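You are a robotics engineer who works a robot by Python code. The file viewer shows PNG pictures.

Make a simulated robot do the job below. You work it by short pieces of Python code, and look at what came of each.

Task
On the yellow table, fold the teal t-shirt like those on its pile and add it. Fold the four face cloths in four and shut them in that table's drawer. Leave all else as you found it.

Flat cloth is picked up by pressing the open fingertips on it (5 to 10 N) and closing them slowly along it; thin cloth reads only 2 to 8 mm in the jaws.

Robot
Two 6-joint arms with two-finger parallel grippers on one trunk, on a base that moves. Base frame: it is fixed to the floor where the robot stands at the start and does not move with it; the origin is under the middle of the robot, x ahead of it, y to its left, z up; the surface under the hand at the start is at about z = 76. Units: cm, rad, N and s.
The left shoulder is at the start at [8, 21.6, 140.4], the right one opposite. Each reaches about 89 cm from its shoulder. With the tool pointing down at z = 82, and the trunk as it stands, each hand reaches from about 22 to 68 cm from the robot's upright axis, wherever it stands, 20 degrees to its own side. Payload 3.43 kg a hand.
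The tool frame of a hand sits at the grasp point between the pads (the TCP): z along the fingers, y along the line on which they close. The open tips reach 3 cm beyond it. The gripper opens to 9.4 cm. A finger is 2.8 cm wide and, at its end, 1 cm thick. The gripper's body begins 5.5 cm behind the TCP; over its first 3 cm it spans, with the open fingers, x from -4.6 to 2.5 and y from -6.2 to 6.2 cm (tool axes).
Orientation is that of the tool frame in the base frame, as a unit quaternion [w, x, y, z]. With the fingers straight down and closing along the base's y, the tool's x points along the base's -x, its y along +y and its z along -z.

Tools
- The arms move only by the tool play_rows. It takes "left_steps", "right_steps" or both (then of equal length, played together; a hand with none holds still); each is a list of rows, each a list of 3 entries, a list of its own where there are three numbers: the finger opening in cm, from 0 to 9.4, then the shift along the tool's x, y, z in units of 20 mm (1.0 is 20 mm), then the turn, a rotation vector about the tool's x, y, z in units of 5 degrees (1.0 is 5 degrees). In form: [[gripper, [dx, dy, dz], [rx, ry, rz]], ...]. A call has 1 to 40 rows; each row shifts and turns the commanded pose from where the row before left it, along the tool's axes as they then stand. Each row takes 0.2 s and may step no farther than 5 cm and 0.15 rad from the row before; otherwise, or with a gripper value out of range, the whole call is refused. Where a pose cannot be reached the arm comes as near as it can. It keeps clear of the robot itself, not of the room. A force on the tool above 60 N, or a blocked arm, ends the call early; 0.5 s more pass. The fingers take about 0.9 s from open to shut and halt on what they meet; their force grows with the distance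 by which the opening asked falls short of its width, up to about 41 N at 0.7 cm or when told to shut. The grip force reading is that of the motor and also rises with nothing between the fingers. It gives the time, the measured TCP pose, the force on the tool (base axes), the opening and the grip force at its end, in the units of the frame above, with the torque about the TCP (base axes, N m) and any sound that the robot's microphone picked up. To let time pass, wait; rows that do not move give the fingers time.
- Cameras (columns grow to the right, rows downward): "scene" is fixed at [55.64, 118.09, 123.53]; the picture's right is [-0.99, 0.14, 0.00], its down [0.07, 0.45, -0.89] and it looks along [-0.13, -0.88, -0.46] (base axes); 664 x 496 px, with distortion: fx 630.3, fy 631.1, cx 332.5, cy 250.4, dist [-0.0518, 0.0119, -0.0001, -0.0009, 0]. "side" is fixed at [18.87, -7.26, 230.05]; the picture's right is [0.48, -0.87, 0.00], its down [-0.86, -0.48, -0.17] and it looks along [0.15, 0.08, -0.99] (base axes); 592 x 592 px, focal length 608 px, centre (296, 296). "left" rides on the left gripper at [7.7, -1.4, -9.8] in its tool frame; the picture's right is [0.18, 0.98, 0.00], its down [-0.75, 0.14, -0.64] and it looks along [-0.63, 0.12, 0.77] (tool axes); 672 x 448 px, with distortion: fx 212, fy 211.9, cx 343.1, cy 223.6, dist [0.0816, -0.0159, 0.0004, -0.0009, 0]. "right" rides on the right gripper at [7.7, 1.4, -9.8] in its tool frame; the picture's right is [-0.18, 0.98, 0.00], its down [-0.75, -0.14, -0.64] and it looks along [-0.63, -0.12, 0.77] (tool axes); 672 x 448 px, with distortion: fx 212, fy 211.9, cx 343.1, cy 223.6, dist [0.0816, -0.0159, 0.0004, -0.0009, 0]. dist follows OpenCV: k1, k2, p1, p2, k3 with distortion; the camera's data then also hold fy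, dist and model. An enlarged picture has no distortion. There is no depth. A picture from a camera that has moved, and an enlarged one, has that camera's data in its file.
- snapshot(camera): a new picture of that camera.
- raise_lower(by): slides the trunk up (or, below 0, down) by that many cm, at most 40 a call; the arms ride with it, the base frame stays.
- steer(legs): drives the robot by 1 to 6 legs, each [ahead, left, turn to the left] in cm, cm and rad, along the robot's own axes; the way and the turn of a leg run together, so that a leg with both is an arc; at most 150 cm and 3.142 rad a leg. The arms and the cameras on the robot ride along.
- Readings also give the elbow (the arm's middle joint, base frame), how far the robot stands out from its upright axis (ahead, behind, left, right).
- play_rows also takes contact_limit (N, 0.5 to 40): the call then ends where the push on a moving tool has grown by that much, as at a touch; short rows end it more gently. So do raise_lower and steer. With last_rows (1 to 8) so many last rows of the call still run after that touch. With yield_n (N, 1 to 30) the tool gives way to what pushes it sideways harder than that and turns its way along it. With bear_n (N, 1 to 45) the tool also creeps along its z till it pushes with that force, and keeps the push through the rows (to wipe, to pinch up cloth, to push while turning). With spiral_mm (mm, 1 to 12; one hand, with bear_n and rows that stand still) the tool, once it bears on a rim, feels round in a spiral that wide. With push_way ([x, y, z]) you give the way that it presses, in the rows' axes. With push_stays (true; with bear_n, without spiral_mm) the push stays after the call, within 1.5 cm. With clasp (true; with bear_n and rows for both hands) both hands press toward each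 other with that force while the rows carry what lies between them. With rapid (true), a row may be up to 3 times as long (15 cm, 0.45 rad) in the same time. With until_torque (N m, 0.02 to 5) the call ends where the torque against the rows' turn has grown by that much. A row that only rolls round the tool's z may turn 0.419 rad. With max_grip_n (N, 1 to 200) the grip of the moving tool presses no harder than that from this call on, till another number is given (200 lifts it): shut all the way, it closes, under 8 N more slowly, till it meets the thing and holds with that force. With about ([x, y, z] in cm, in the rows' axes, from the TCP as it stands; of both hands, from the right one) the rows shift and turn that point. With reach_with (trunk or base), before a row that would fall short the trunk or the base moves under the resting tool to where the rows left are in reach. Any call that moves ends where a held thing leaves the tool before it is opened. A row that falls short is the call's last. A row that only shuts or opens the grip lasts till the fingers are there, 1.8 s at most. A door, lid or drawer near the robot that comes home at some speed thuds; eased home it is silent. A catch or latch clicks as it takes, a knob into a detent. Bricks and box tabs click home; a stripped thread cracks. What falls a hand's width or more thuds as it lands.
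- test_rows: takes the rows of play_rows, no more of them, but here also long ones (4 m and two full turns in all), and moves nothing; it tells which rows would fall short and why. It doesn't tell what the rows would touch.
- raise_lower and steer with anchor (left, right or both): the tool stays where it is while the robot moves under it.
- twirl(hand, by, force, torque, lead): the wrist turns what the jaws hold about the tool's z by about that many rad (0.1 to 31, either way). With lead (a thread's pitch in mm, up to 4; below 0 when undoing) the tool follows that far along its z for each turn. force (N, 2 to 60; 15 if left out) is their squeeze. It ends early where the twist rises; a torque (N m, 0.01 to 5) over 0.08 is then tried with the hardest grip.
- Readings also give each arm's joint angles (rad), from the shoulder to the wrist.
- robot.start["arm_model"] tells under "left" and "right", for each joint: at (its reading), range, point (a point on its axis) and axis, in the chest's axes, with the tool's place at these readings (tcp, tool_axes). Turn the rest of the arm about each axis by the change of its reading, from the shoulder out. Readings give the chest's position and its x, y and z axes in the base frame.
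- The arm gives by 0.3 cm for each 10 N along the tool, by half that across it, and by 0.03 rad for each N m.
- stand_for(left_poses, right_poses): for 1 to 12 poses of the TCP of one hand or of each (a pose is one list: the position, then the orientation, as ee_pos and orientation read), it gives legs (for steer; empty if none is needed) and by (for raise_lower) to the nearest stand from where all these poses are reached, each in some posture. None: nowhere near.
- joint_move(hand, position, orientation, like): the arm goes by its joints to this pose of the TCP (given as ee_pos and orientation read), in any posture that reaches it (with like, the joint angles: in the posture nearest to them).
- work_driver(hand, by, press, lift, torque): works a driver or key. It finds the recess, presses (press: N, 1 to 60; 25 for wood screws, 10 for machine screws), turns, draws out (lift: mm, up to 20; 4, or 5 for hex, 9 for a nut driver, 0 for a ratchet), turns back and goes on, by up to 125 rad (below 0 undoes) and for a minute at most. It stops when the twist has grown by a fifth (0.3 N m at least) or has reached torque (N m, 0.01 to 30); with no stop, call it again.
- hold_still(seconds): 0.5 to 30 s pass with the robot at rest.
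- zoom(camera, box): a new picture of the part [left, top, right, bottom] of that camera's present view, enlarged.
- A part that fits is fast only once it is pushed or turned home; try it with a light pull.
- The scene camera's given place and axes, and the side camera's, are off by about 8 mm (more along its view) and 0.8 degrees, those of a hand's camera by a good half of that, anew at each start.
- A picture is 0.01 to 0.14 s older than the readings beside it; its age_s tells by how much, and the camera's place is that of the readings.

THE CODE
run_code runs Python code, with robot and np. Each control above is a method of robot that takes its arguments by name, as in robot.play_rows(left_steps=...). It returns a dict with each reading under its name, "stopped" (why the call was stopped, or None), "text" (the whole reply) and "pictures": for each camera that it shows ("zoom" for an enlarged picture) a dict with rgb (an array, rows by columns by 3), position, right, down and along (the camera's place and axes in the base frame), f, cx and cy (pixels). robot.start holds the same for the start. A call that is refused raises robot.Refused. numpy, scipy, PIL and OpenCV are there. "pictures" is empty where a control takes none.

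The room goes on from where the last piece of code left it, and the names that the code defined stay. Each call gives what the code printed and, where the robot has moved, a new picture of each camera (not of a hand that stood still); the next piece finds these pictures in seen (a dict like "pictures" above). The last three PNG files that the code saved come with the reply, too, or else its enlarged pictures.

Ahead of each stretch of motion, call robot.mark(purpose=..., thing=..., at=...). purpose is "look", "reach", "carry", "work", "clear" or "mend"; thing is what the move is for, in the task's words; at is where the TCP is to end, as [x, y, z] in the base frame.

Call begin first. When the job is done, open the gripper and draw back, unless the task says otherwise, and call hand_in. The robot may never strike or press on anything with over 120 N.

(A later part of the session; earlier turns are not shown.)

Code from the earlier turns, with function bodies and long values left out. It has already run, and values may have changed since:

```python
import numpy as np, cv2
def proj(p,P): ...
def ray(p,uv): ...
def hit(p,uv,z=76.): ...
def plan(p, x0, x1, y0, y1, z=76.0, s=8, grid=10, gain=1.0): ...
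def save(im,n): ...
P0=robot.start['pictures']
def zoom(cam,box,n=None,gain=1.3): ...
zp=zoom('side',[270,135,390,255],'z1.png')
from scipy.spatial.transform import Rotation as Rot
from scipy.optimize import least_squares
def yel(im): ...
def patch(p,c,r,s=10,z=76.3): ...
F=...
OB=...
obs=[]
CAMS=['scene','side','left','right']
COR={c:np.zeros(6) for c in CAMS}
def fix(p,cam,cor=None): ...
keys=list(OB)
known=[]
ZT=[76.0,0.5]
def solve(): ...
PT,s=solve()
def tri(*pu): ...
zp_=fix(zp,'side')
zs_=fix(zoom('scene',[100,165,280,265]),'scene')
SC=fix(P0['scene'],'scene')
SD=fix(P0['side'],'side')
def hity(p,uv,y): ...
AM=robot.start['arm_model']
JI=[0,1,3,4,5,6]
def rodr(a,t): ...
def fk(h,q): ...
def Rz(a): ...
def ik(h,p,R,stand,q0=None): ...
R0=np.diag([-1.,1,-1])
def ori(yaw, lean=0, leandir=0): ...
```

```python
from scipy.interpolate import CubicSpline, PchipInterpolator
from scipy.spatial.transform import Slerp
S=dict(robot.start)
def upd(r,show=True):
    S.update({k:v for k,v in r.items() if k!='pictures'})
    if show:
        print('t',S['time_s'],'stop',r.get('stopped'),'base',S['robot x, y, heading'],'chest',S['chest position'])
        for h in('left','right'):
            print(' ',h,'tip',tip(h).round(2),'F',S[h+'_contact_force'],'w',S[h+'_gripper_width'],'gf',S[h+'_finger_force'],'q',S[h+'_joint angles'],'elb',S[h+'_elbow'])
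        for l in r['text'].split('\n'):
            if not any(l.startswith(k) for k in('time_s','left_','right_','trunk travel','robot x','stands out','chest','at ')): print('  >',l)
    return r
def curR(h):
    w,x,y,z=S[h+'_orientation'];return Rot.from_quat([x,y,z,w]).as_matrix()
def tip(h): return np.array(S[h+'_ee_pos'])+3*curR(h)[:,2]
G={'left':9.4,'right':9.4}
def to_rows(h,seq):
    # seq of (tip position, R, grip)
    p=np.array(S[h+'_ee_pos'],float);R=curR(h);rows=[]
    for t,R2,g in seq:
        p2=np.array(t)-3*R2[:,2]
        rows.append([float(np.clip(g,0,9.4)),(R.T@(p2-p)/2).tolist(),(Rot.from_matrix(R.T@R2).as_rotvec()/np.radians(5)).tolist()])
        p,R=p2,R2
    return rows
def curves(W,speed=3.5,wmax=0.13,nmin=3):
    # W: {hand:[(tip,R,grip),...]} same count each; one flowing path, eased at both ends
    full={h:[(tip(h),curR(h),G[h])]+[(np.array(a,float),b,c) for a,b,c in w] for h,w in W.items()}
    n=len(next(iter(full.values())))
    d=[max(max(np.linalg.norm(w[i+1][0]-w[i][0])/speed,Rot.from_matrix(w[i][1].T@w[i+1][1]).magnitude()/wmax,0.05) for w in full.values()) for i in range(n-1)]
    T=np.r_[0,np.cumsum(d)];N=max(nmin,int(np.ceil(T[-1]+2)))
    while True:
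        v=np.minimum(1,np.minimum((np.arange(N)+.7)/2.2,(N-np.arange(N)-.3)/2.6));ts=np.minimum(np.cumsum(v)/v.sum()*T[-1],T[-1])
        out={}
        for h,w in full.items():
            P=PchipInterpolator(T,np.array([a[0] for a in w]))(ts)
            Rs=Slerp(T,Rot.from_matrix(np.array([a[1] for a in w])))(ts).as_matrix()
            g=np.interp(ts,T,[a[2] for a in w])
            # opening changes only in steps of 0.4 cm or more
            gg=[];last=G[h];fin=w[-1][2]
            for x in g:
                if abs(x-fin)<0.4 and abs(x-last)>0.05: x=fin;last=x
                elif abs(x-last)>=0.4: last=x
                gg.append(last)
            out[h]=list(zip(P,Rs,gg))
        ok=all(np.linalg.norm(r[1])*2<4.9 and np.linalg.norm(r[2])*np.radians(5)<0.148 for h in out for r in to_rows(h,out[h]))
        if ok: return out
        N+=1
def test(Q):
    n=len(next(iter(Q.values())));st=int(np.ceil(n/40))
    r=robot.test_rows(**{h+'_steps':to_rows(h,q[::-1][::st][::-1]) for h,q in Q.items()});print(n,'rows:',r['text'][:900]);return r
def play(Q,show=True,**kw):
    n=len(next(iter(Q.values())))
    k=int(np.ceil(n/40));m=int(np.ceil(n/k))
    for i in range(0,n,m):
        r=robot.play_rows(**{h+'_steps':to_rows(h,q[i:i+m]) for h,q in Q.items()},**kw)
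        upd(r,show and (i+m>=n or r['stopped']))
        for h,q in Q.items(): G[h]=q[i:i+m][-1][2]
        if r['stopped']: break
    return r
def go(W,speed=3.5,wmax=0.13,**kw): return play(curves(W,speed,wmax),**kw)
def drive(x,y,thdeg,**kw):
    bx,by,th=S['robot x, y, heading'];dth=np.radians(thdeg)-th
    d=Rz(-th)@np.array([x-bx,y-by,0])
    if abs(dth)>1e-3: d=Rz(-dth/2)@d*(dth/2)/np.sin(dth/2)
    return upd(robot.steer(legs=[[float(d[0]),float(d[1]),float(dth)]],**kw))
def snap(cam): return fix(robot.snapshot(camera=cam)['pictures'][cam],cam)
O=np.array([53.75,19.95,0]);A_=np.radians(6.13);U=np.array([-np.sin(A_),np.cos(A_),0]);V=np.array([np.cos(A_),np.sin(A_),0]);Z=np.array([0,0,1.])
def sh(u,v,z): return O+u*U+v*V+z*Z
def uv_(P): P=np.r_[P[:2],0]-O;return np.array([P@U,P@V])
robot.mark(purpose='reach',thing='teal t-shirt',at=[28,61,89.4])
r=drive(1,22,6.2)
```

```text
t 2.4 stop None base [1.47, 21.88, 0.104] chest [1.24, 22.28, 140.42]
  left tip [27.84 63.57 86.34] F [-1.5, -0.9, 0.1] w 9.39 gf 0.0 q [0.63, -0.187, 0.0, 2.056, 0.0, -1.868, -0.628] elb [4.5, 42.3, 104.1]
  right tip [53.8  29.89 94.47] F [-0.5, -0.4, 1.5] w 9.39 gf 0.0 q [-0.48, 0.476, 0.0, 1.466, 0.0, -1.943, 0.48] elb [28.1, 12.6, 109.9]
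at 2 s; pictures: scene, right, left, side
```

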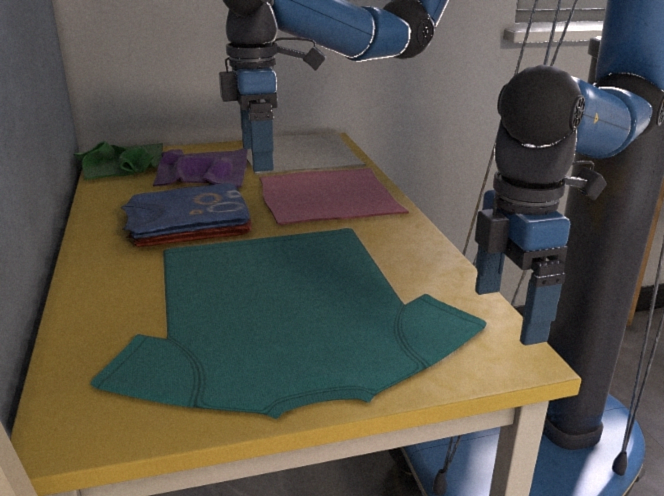

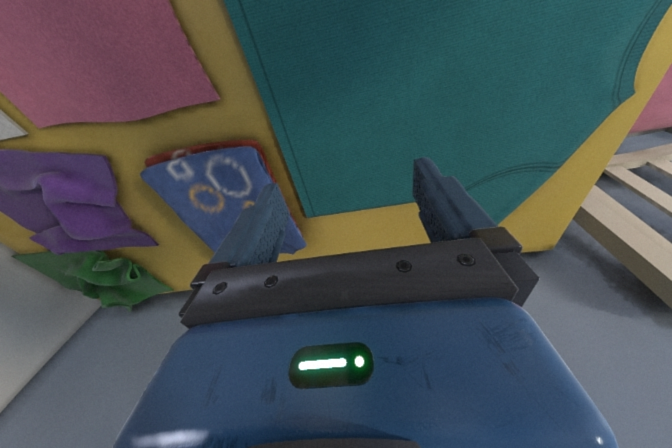

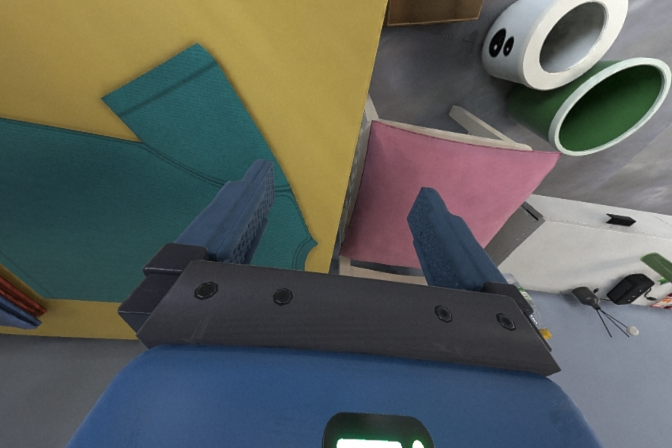

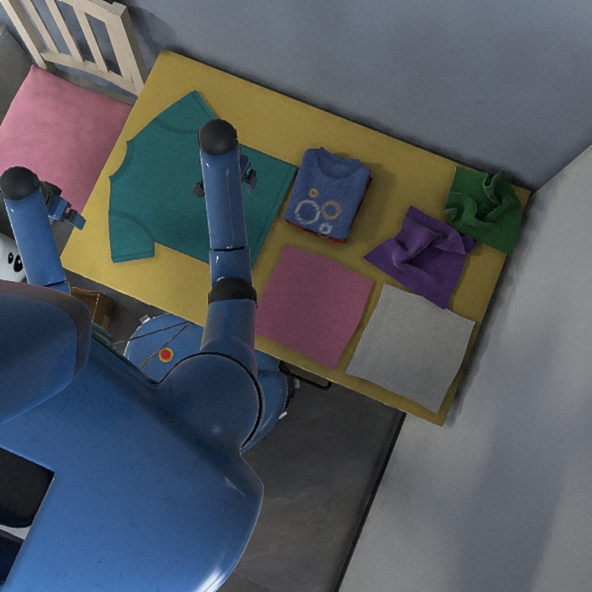

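```python
def fcorners(h):
    R=curR(h);t=tip(h);w=S[h+'_gripper_width']/2
    return [[t+R[:,0]*a+R[:,1]*s*(w+b) for a,b in((-1.4,0),(1.4,0),(1.4,1),(-1.4,1))] for s in(-1,1)]
def draw(p,polys,gain=1.4,col=(255,0,0),sc=1):
    im=np.clip(p['rgb']*gain,0,255).astype(np.uint8).copy()
    if sc!=1: im=cv2.resize(im,None,fx=sc,fy=sc,interpolation=cv2.INTER_CUBIC)
    for q in polys:
        uv=proj(p,np.array(q))
        if np.isfinite(uv).all(): cv2.polylines(im,[np.round(((uv+.5)*sc-.5)*16).astype(np.int32)],True,col,1,cv2.LINE_AA,4)
    return im
def zat(cam,P,r):
    p={'scene':SC,'side':SD}[cam];u,v=proj(p,P);H,W_=p['rgb'].shape[:2]
    ru=r*W_/H
    u=np.clip(u,ru,W_-ru);v=np.clip(v,r,H-r)
    return fix(robot.zoom(camera=cam,box=[int(u-ru),int(v-r),int(u+ru),int(v+r)])['pictures']['zoom'],cam)
a=draw(zat('scene',tip('left'),45),fcorners('left'));b=draw(zat('scene',tip('right'),45),fcorners('right'))
save(np.hstack([a,b]),'z1.png')
a=draw(snap('left'),fcorners('left'),sc=2)[250:550,400:1000];b=draw(snap('right'),fcorners('right'),sc=2)[250:550,400:1000]
save(np.hstack([a,b]),'z2.png')
PILE0=zat('side',[66,11,79],55)
save(plan(PILE0,50,85,-7,28,z=79.4,s=20,grid=5,gain=1.3),'z3.png')
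```

```text
at 2 s; pictures: z1.png, z2.png, z3.png
```

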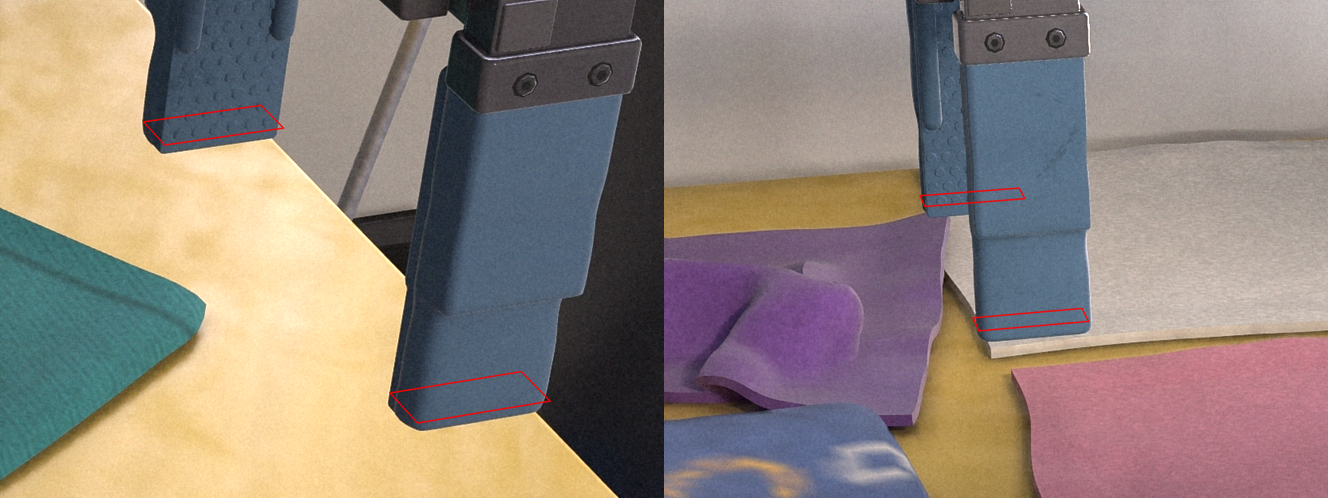

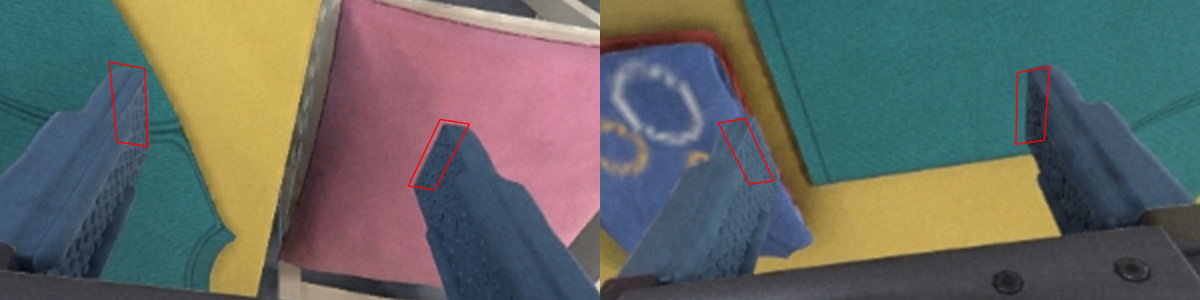

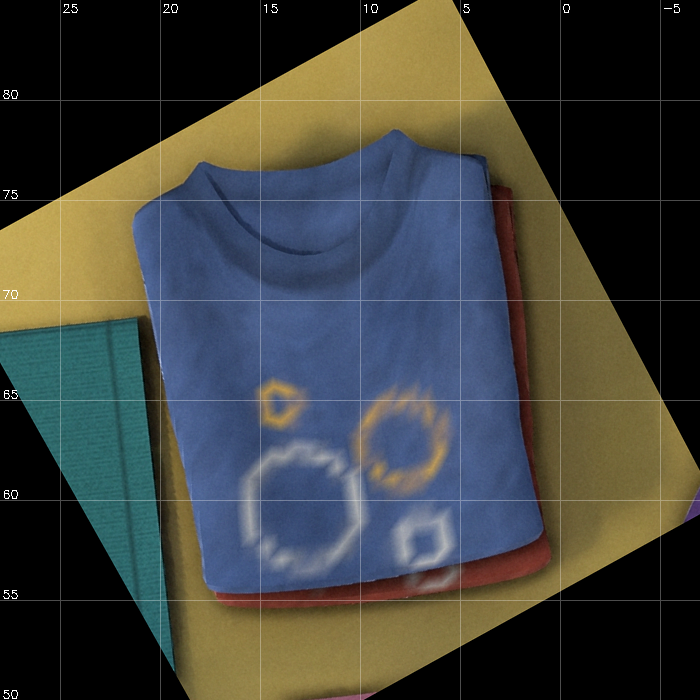

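```python
def az(a): a=np.radians(a);return np.array([np.cos(a),np.sin(a),0])
def P3(p,z): return np.array([p[0],p[1],z],float)
def stand(): return (S['chest position'][0],S['chest position'][1],S['robot x, y, heading'][2],S['chest position'][2])
gL=P3(PT['cuffN2'],0)+az(0)*3.1; gR=P3(PT['hemN'],0)+az(36)*3.2
st=list(stand());st[3]-=12
for h,p,R in [('left',P3(gL,76.3),ori(-90)),('right',P3(gR,76.3),ori(-54)),('left',sh(33,3,77.5),ori(-78,20,190)),('right',sh(5,-5,77.5),ori(-114,25,156)),('right',sh(5,-8.9,81),ori(-84,5,156))]:
    q,e,pts=ik(h,p-3*R[:,2],R,st);print(h,q.round(2),round(e,2),pts[2].round(1))
Q=curves({'left':[(P3(gL,91),ori(-90),4.0)],'right':[(P3(gR,91),ori(-54),4.0)]})
test(Q)
```

```text
left [ 0.18 -0.38  2.27  0.   -1.89 -1.86] 0.0 [-2.5 41.8 93.4]
right [-0.47 -0.02  1.95  0.   -1.93  1.52] 0.0 [13.9  3.3 92.1]
left [ 0.08  0.59  1.07 -0.   -2.01 -1.54] 0.15 [ 29.8  48.7 100.4]
right [-0.28  0.41  1.33  0.35 -2.01  2.49] 0.95 [27.8  8.4 96.6]
right [-0.45  0.18  1.82  0.08 -2.01  2.06] 1.73 [20.   6.9 93.4]
15 rows: every row is in reach
at 2 s; pictures: scene, side
```

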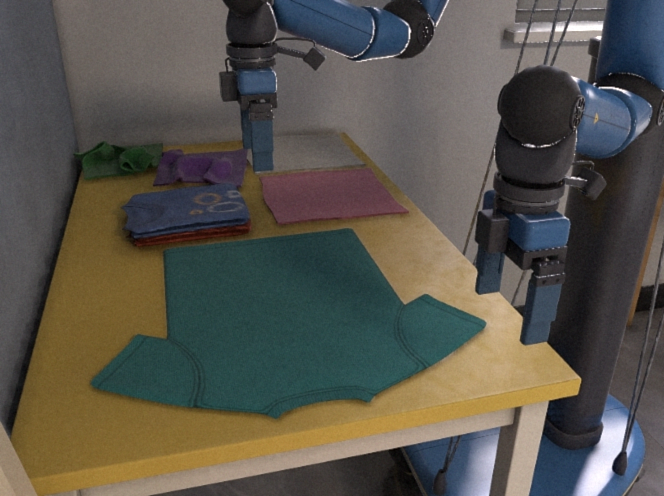

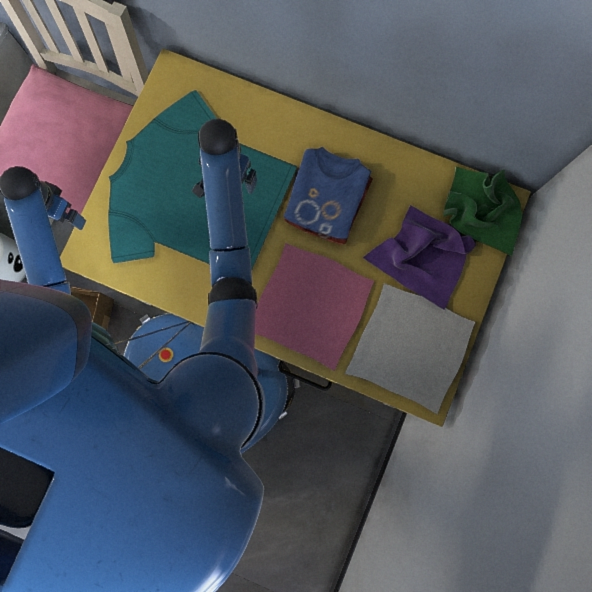

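```python
robot.mark(purpose='reach',thing='teal t-shirt (near sleeve and hem corner)',at=P3(gL,82).tolist())
go({'left':[(P3(gL,85.5),ori(-90),4.0)],'right':[(P3(gR,85.5),ori(-54),4.0)]},show=False)
r=upd(robot.raise_lower(by=-7))
def shadow(h,z=76.3): return [[P3(c,z) for c in f] for f in fcorners(h)]
def handviews(n='z1.png',z=76.3,hands=('left','right')):
    ims=[]
    for h in hands:
        p=fix(robot.zoom(camera=h,box=[216,90,486,270])['pictures']['zoom'],h)
        ims.append(draw(p,shadow(h,z) if z else [],gain=1.5))
    save(np.hstack(ims),n)
handviews()
```

```text
t 7.1 stop None base [1.47, 21.85, 0.104] chest [1.25, 22.05, 133.43]
  left tip [27.55 50.43 78.53] F [-0.9, 0.7, -1.0] w 4.0 gf 0.0 q [0.176, -0.387, 0.0, 2.185, -0.002, -1.798, -1.855] elb [-3.0, 41.5, 98.5]
  right tip [40.03 19.89 78.59] F [-0.2, -0.2, 0.6] w 3.98 gf 0.1 q [-0.466, -0.04, 0.0, 1.885, 0.0, -1.84, 1.513] elb [13.4, 2.7, 97.1]
at 7 s; pictures: scene, right, left, side, z1.png
```

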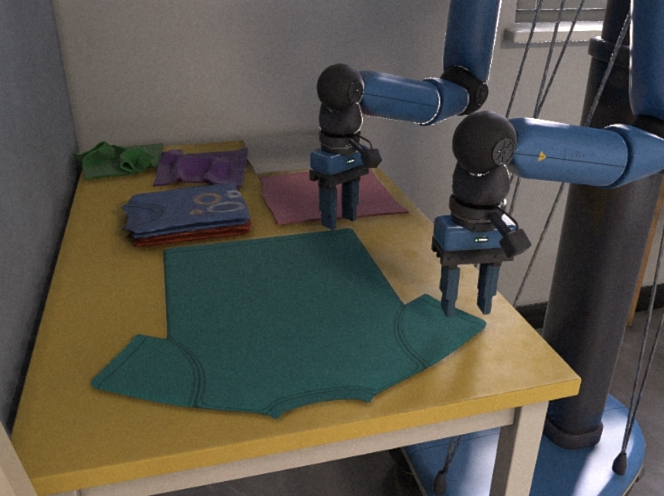

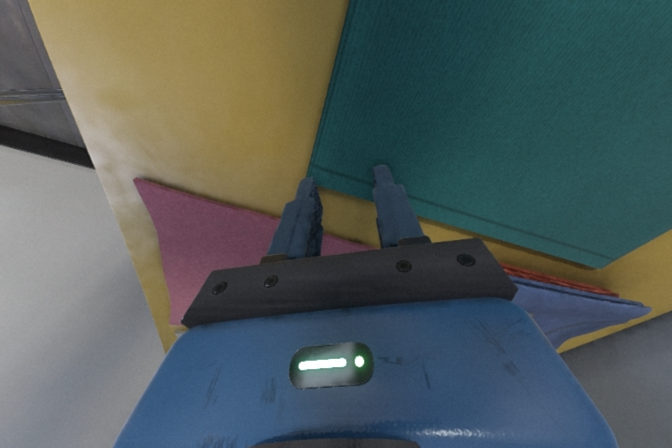

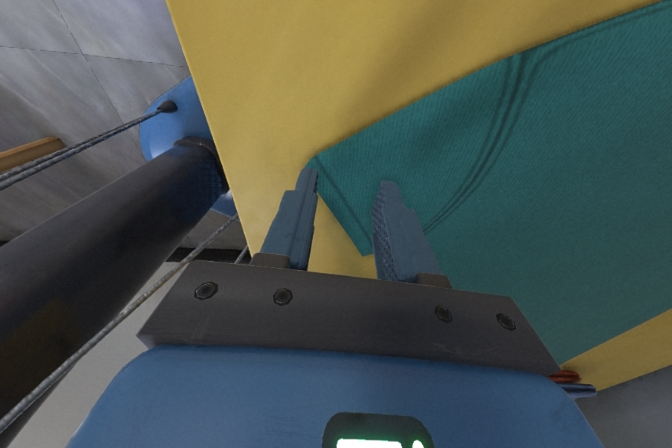

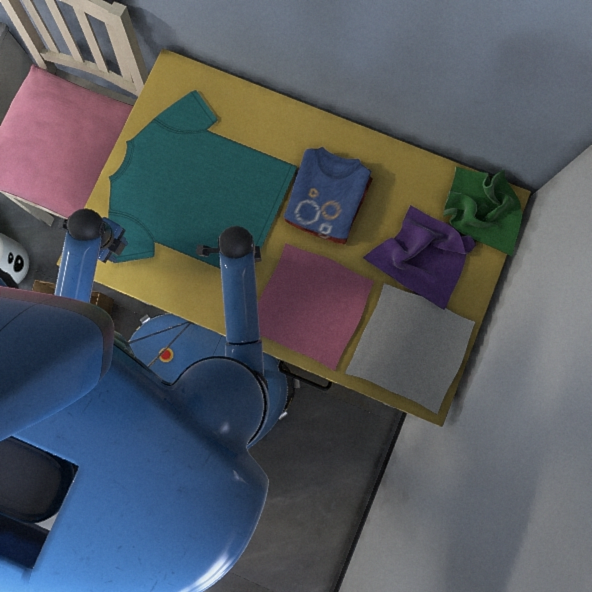

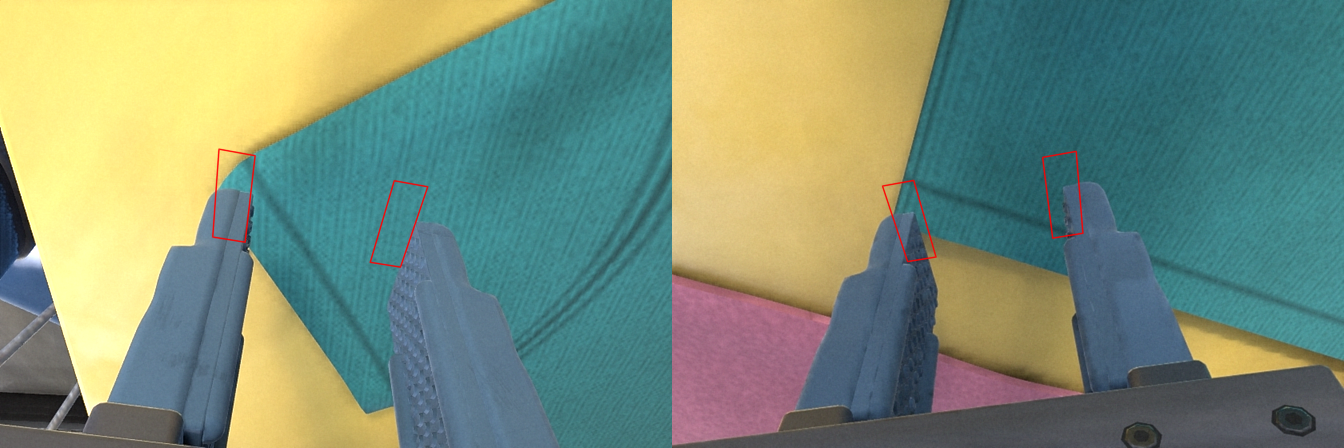

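```python
def pinch(D,bear=7,settle=5,step=0.5,keep=1.0,**kw):
    # D: {hand: direction in which the TCP follows the closing (toward the finger that stays put)}
    n=int(max(np.ceil((G[h]-1.2)/step) for h in D));steps={}
    for h,d in D.items():
        R=curR(h);g0=G[h];gs=list(np.linspace(g0,1.3,n+1)[1:])+[0.,0.,0.]
        rows=[[g0,[0,0,0],[0,0,0]] for _ in range(settle)];last=g0
        for g in gs:
            ge=max(g,0.6);rows.append([float(g),(R.T@(np.array(d)*keep*(last-ge)/2)/2).tolist(),[0,0,0]]);last=ge
        steps[h+'_steps']=rows
    r=upd(robot.play_rows(bear_n=bear,**steps,**kw))
    for h in D: G[h]=0.
    return r
robot.mark(purpose='reach',thing='teal t-shirt (near sleeve and hem corner)',at=P3(gL,79.3).tolist())
go({'left':[(P3(gL,76.6),ori(-90),4.0)],'right':[(P3(gR,76.6),ori(-54),4.0)]},speed=1.5)
robot.mark(purpose='work',thing='teal t-shirt (pinch up sleeve and hem corner)',at=P3(gL+az(0)*1.7,79.1).tolist())
r=pinch({'left':az(0),'right':az(36)})
handviews(z=None)
save(np.hstack([draw(zat('scene',tip(h),40),[]) for h in('left','right')]),'z2.png')
```

```text
t 8.4 stop None base [1.46, 21.85, 0.104] chest [1.24, 22.05, 133.43]
  left tip [27.51 50.53 76.55] F [-0.5, 0.7, 0.2] w 4.0 gf 0.0 q [0.18, -0.391, 0.0, 2.126, -0.002, -1.735, -1.861] elb [-3.1, 41.4, 98.5]
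  right tip [39.87 20.12 76.53] F [1.3, -0.5, 0.7] w 3.98 gf 0.0 q [-0.471, -0.042, 0.0, 1.822, 0.003, -1.782, 1.524] elb [13.3, 2.7, 97.1]
  > left joints allow a turn about the tool's z of: [1.047, -4.712]
  > right joints allow a turn about the tool's z of: [1.396, -4.538]
t 11.4 stop None base [1.46, 21.85, 0.104] chest [1.1, 21.99, 133.43]
  left tip [29.11 50.55 76.24] F [-4.1, 1.0, 5.9] w 0.44 gf 12.3 q [0.164, -0.346, 0.0, 2.082, 0.0, -1.737, -1.843] elb [-1.6, 42.0, 98.1]
  right tip [41.2  21.07 76.26] F [0.0, -1.9, 7.6] w 0.4 gf 8.3 q [-0.475, 0.003, 0.0, 1.763, -0.002, -1.768, 1.527] elb [14.7, 3.6, 97.2]
  > left joints allow a turn about the tool's z of: [1.047, -4.712]
  > right joints allow a turn about the tool's z of: [1.396, -4.538]
at 11 s; pictures: scene, right, left, side, z1.png, z2.png
```

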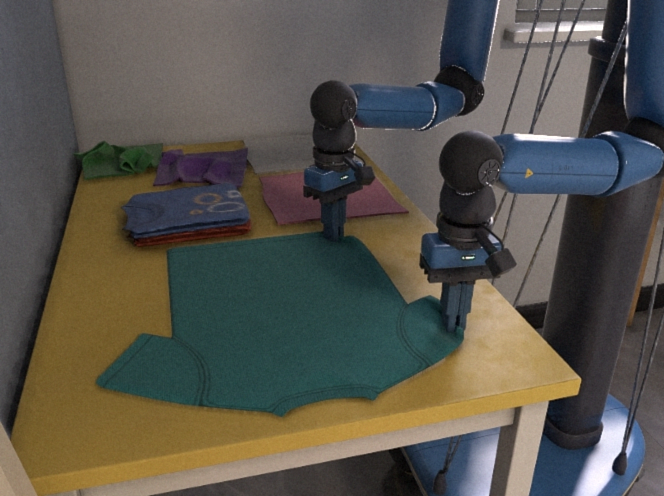

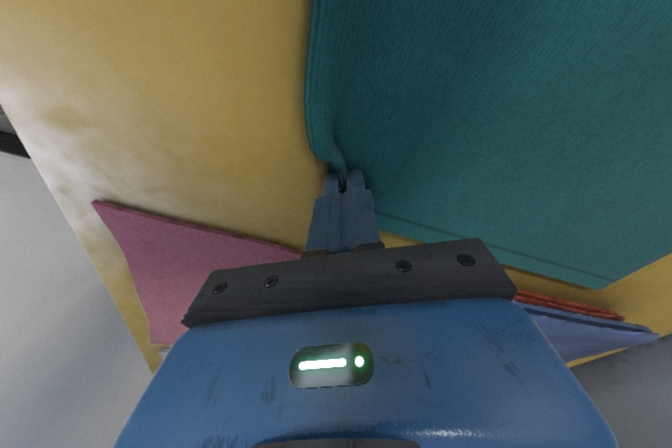

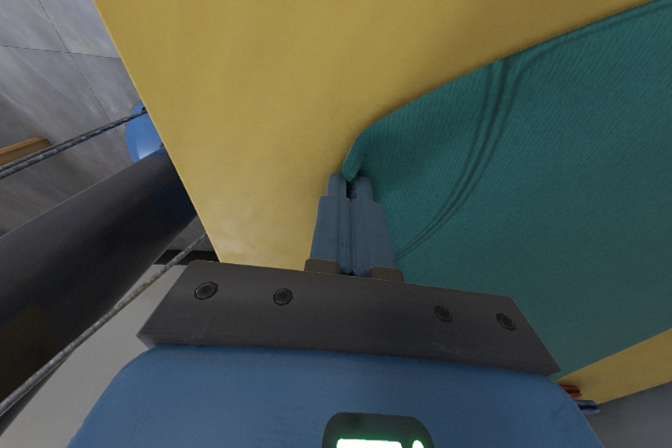

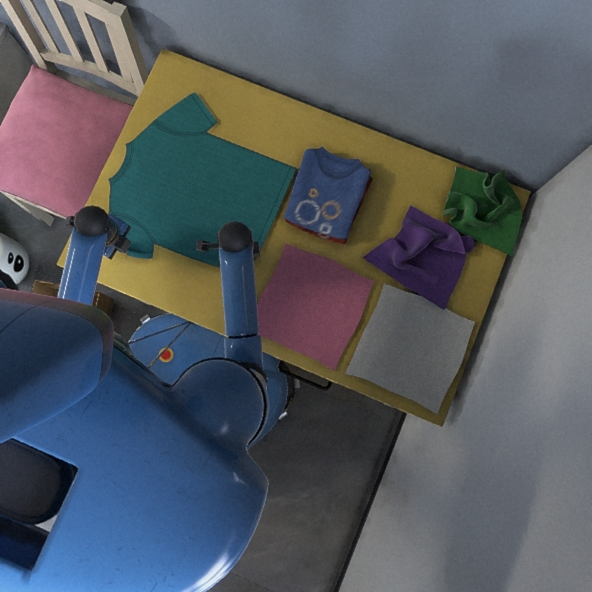

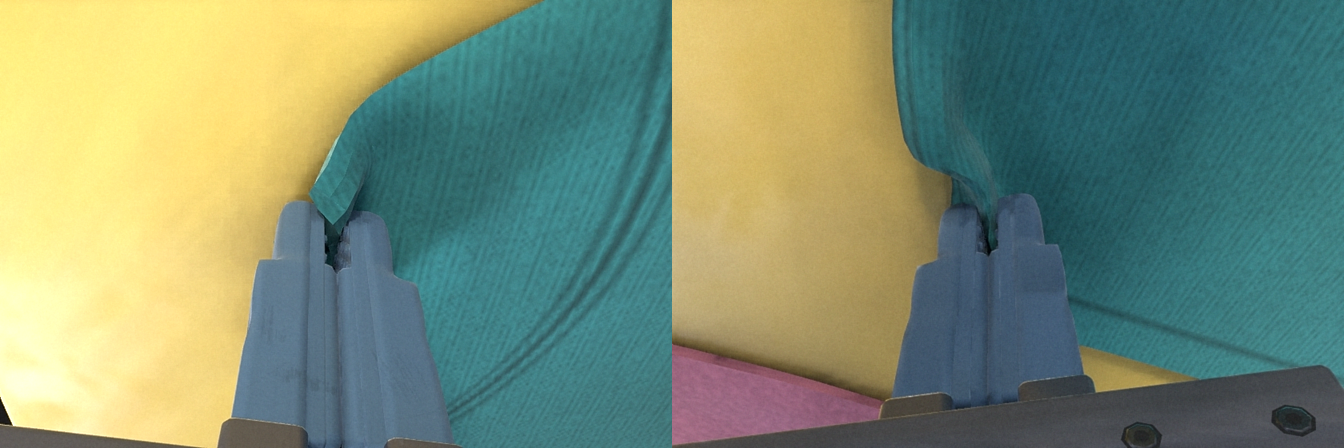

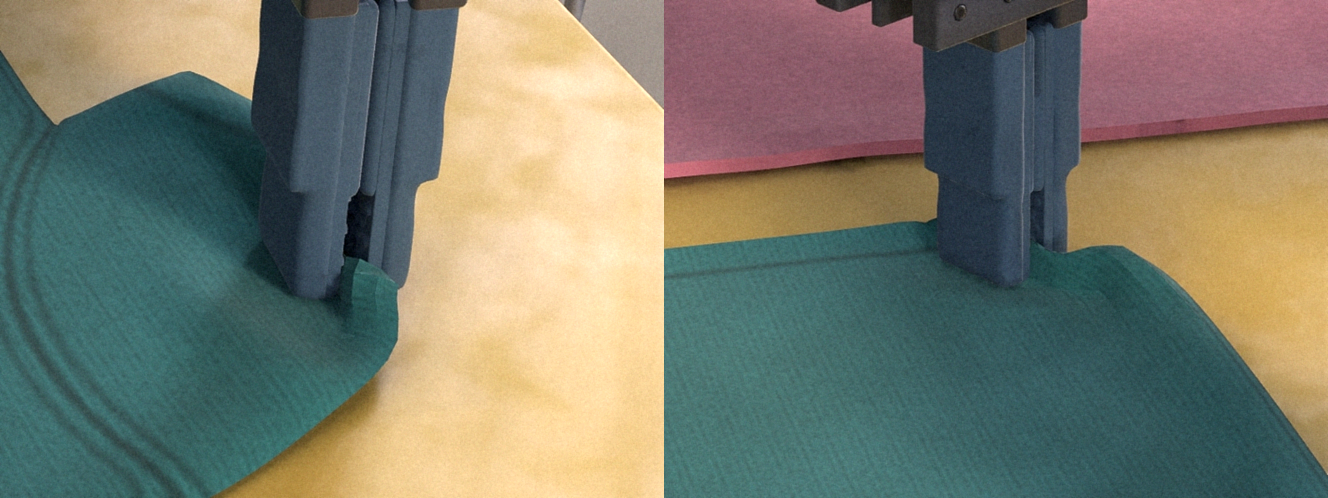

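```python
def planuv(p,u0=-5,u1=50,v0=-30,v1=30,z=76.3,s=12,gain=1.4,grid=5):
    q=dict(p);Rm=Rz(-A_)
    q['position']=Rm@(np.array(p['position'])-O)
    for k in('right','down','along'): q[k]=Rm@np.array(p[k])
    return plan(q,v0,v1,u0,u1,z=z,s=s,gain=gain,grid=grid)
def shirtviews(z=76.3,n='z1.png',**kw):
    a=fix(robot.zoom(camera='side',box=[80,70,320,310])['pictures']['zoom'],'side')
    b=snap('scene')
    save(np.hstack([planuv(a,z=z,**kw),planuv(b,z=z,**kw)]),n)
shirtviews()
print(uv_(tip('left')),uv_(tip('right')))
```

```text
[ 33.05638268 -21.23300462] [  2.45152946 -12.36356582]
at 11 s; pictures: z1.png
```

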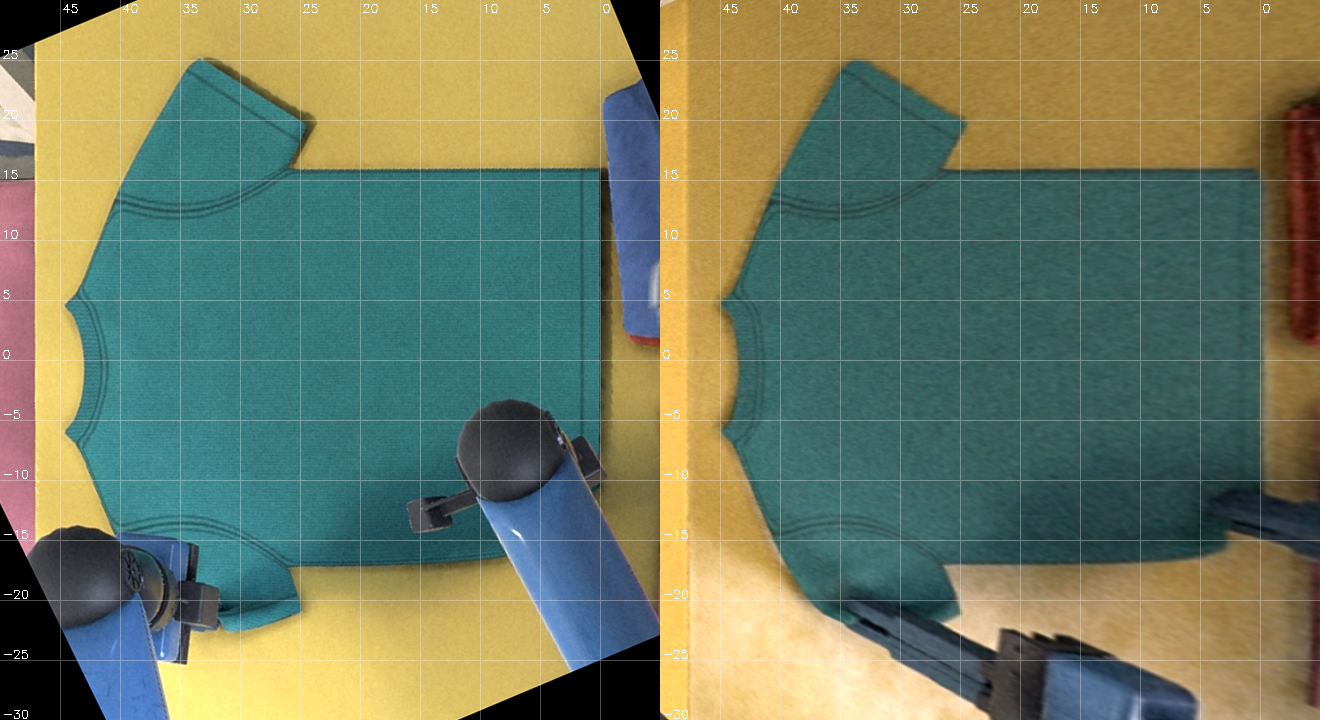

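```python
def arc(h,pend,hgt,Rf,n=8,z0=None):
    p0=tip(h);out=[]
    for i in range(1,n+1):
        f=i/n;ph=np.pi*f;s=(1-np.cos(ph))/2
        p=p0+(np.array(pend)-p0)*s;p[2]+=hgt*np.sin(ph)
        out.append((p,Rf(f),G[h]))
    return out
sm=lambda f:f*f*(3-2*f)
eL=sh(33.05,1.2,77.9);eR=sh(2.5,-6.8,77.7)
Q=curves({'left':arc('left',eL,8.8,lambda f:ori(-90+12*f,20*sm(f),192)),'right':arc('right',eR,3.0,lambda f:ori(-54-52*sm(f),17*sm(f),164))},speed=2.2)
r=test(Q)
if 'every row is in reach' in r['text']:
    robot.mark(purpose='work',thing='teal t-shirt (fold the near side in)',at=(eL+3*Z).tolist())
    play(Q);shirtviews(z=76.6);handviews('z2.png',z=None)
```

```text
17 rows: left hand would fall short: row 5, 6, 7, 8, 9, 10, 11 (row 5: joint 5 at its end (1 is at the shoulder); short by 1.2 cm and 0.017 rad; another posture of the arm reaches the last pose; with reach_with the robot looks for a place from which the rows are in reach)
at 11 s; pictures: scene, side
```

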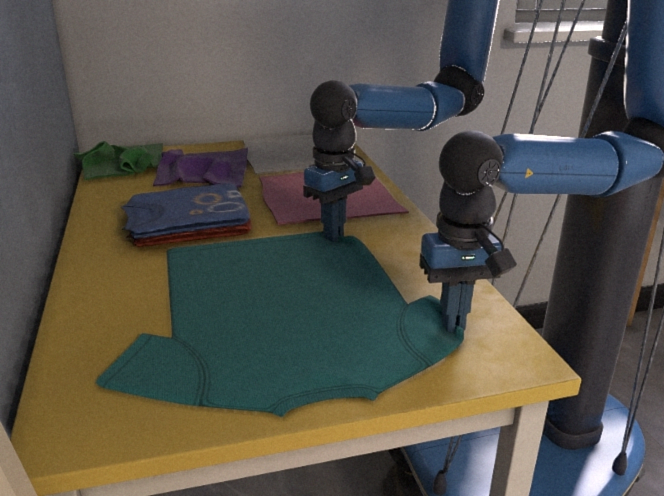

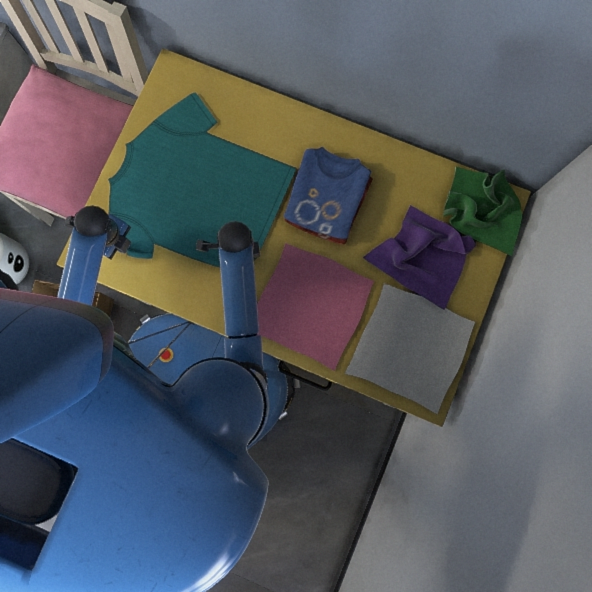

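```python
Q=curves({'left':arc('left',eL,8.5,lambda f:ori(-90+12*f,18*f**2-14*np.sin(np.pi*f),192)),'right':arc('right',eR,3.0,lambda f:ori(-54-52*sm(f),17*sm(f),164))},speed=2.2)
r=test(Q)
if 'every row is in reach' in r['text']:
    robot.mark(purpose='work',thing='teal t-shirt (fold the near side in)',at=(eL+3*Z).tolist())
    play(Q);shirtviews(z=76.6);handviews('z2.png',z=None)
```

```text
17 rows: every row is in reach
t 15.1 stop None base [1.46, 21.85, 0.104] chest [1.3, 22.06, 133.43]
  left tip [51.48 52.92 77.51] F [-1.7, 0.5, 1.4] w 0.42 gf 12.4 q [0.086, 0.511, 0.0, 1.058, 0.009, -1.885, -1.56] elb [27.4, 48.4, 103.6]
  right tip [46.83 21.74 77.47] F [1.1, -0.3, 1.4] w 0.4 gf 8.0 q [-0.304, 0.29, 0.0, 1.401, 0.202, -1.923, 2.313] elb [24.31, 7.0, 99.8]
  > left joints allow a turn about the tool's z of: [1.396, -4.538]
  > right joints allow a turn about the tool's z of: [0.698, -5.236]
at 15 s; pictures: scene, right, left, side, z1.png, z2.png
```

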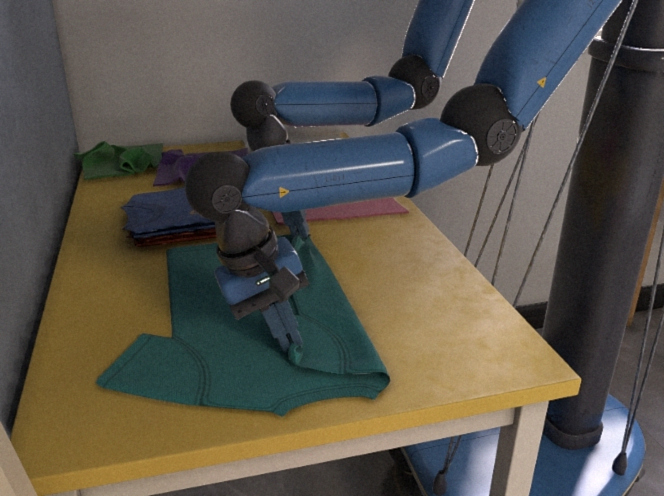

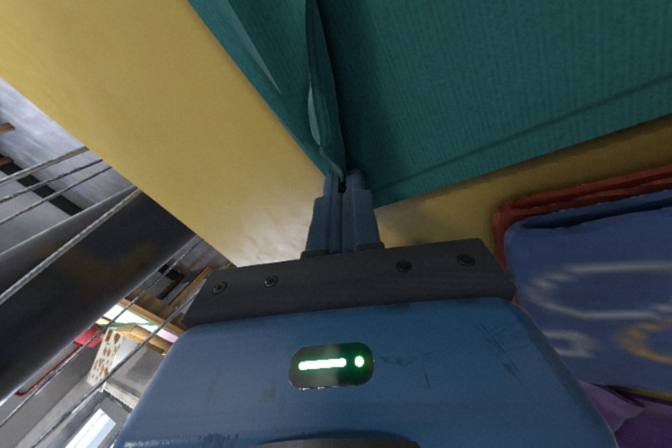

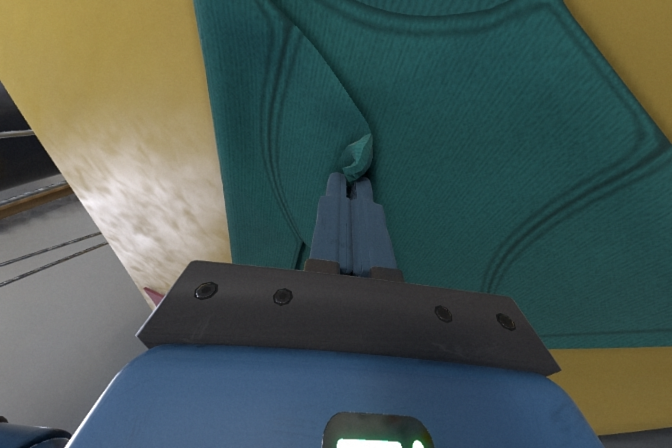

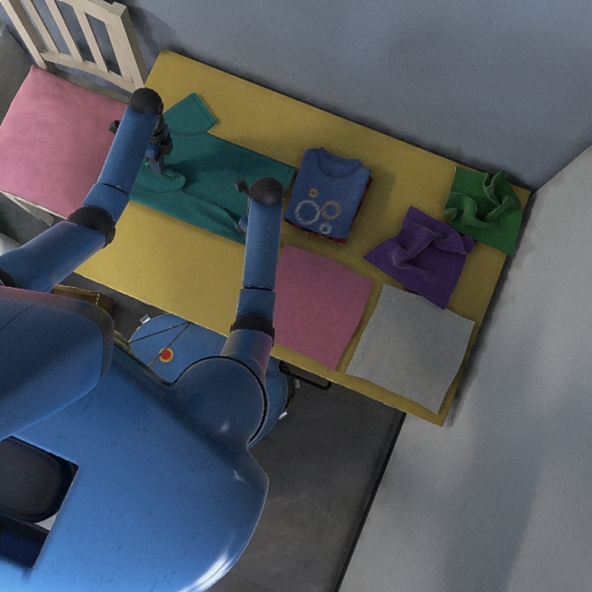

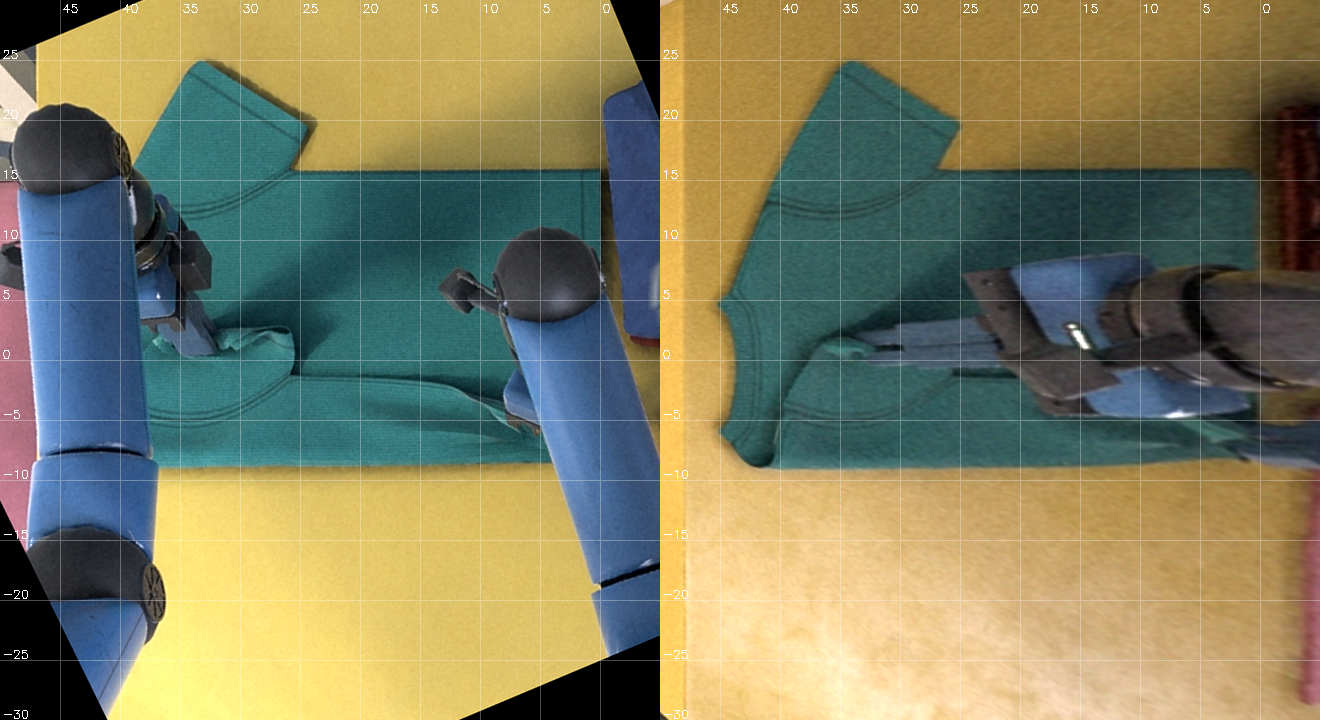

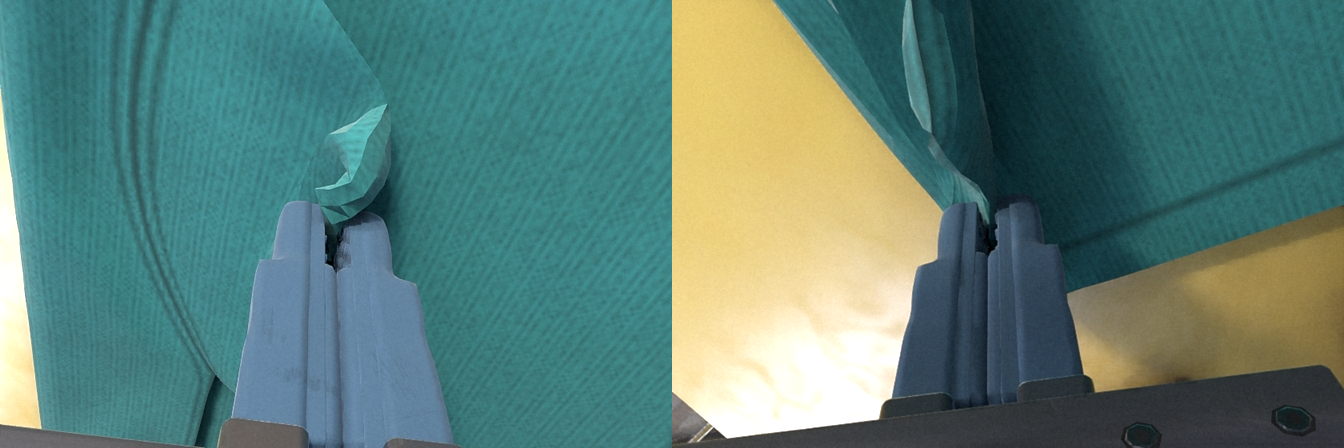

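```python
tl,tr=tip('left'),tip('right');Rl,Rr=curR('left'),curR('right');dr=az(-8)
robot.mark(purpose='clear',thing='teal t-shirt (near side)',at=sh(33,13,91).tolist())
Q1=curves({'left':[(tl+V*1.8+Z*.7,Rl,4.4),(tl+V*5.5+Z*1.5,ori(-78,12,192),4.4)],'right':[(tr+dr*1.8+Z*.6,Rr,4.4),(tr+dr*5.5+Z*1.3,ori(-104,10,164),4.4)]},speed=0.8)
Q=Q1
play(Q1,show=False)
Q=curves({'left':[(sh(33,10,84),ori(-74,0,192),4.4),(sh(33,13,88),ori(-70,10,0),4.4)],'right':[(sh(2,3,83),ori(-95),4.0),(sh(1.5,9,87),ori(-88,5,10),4.0)]})
r=test(Q)
if 'every row is in reach' in r['text']: play(Q)
shirtviews(z=76.6)
save(draw(zat('scene',sh(22,-3,77),110),[]),'z2.png')
```

```text
6 rows: every row is in reach
t 19.4 stop None base [1.46, 21.85, 0.104] chest [1.26, 22.06, 133.43]
  left tip [63.12 54.15 88.05] F [-0.1, 0.3, -1.2] w 4.38 gf 0.0 q [0.075, 0.538, 0.0, 1.368, 0.03, -1.73, -1.396] elb [28.2, 48.3, 104.2]
  right tip [62.54 22.38 87.03] F [0.7, -1.4, 0.5] w 3.98 gf 0.2 q [-0.29, 0.538, 0.0, 1.347, -0.021, -1.798, 1.932] elb [31.5, 9.9, 104.2]
  > left joints allow a turn about the tool's z of: [1.571, -4.363]
  > right joints allow a turn about the tool's z of: [1.047, -4.887]
at 19 s; pictures: scene, right, left, side, z1.png, z2.png
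```

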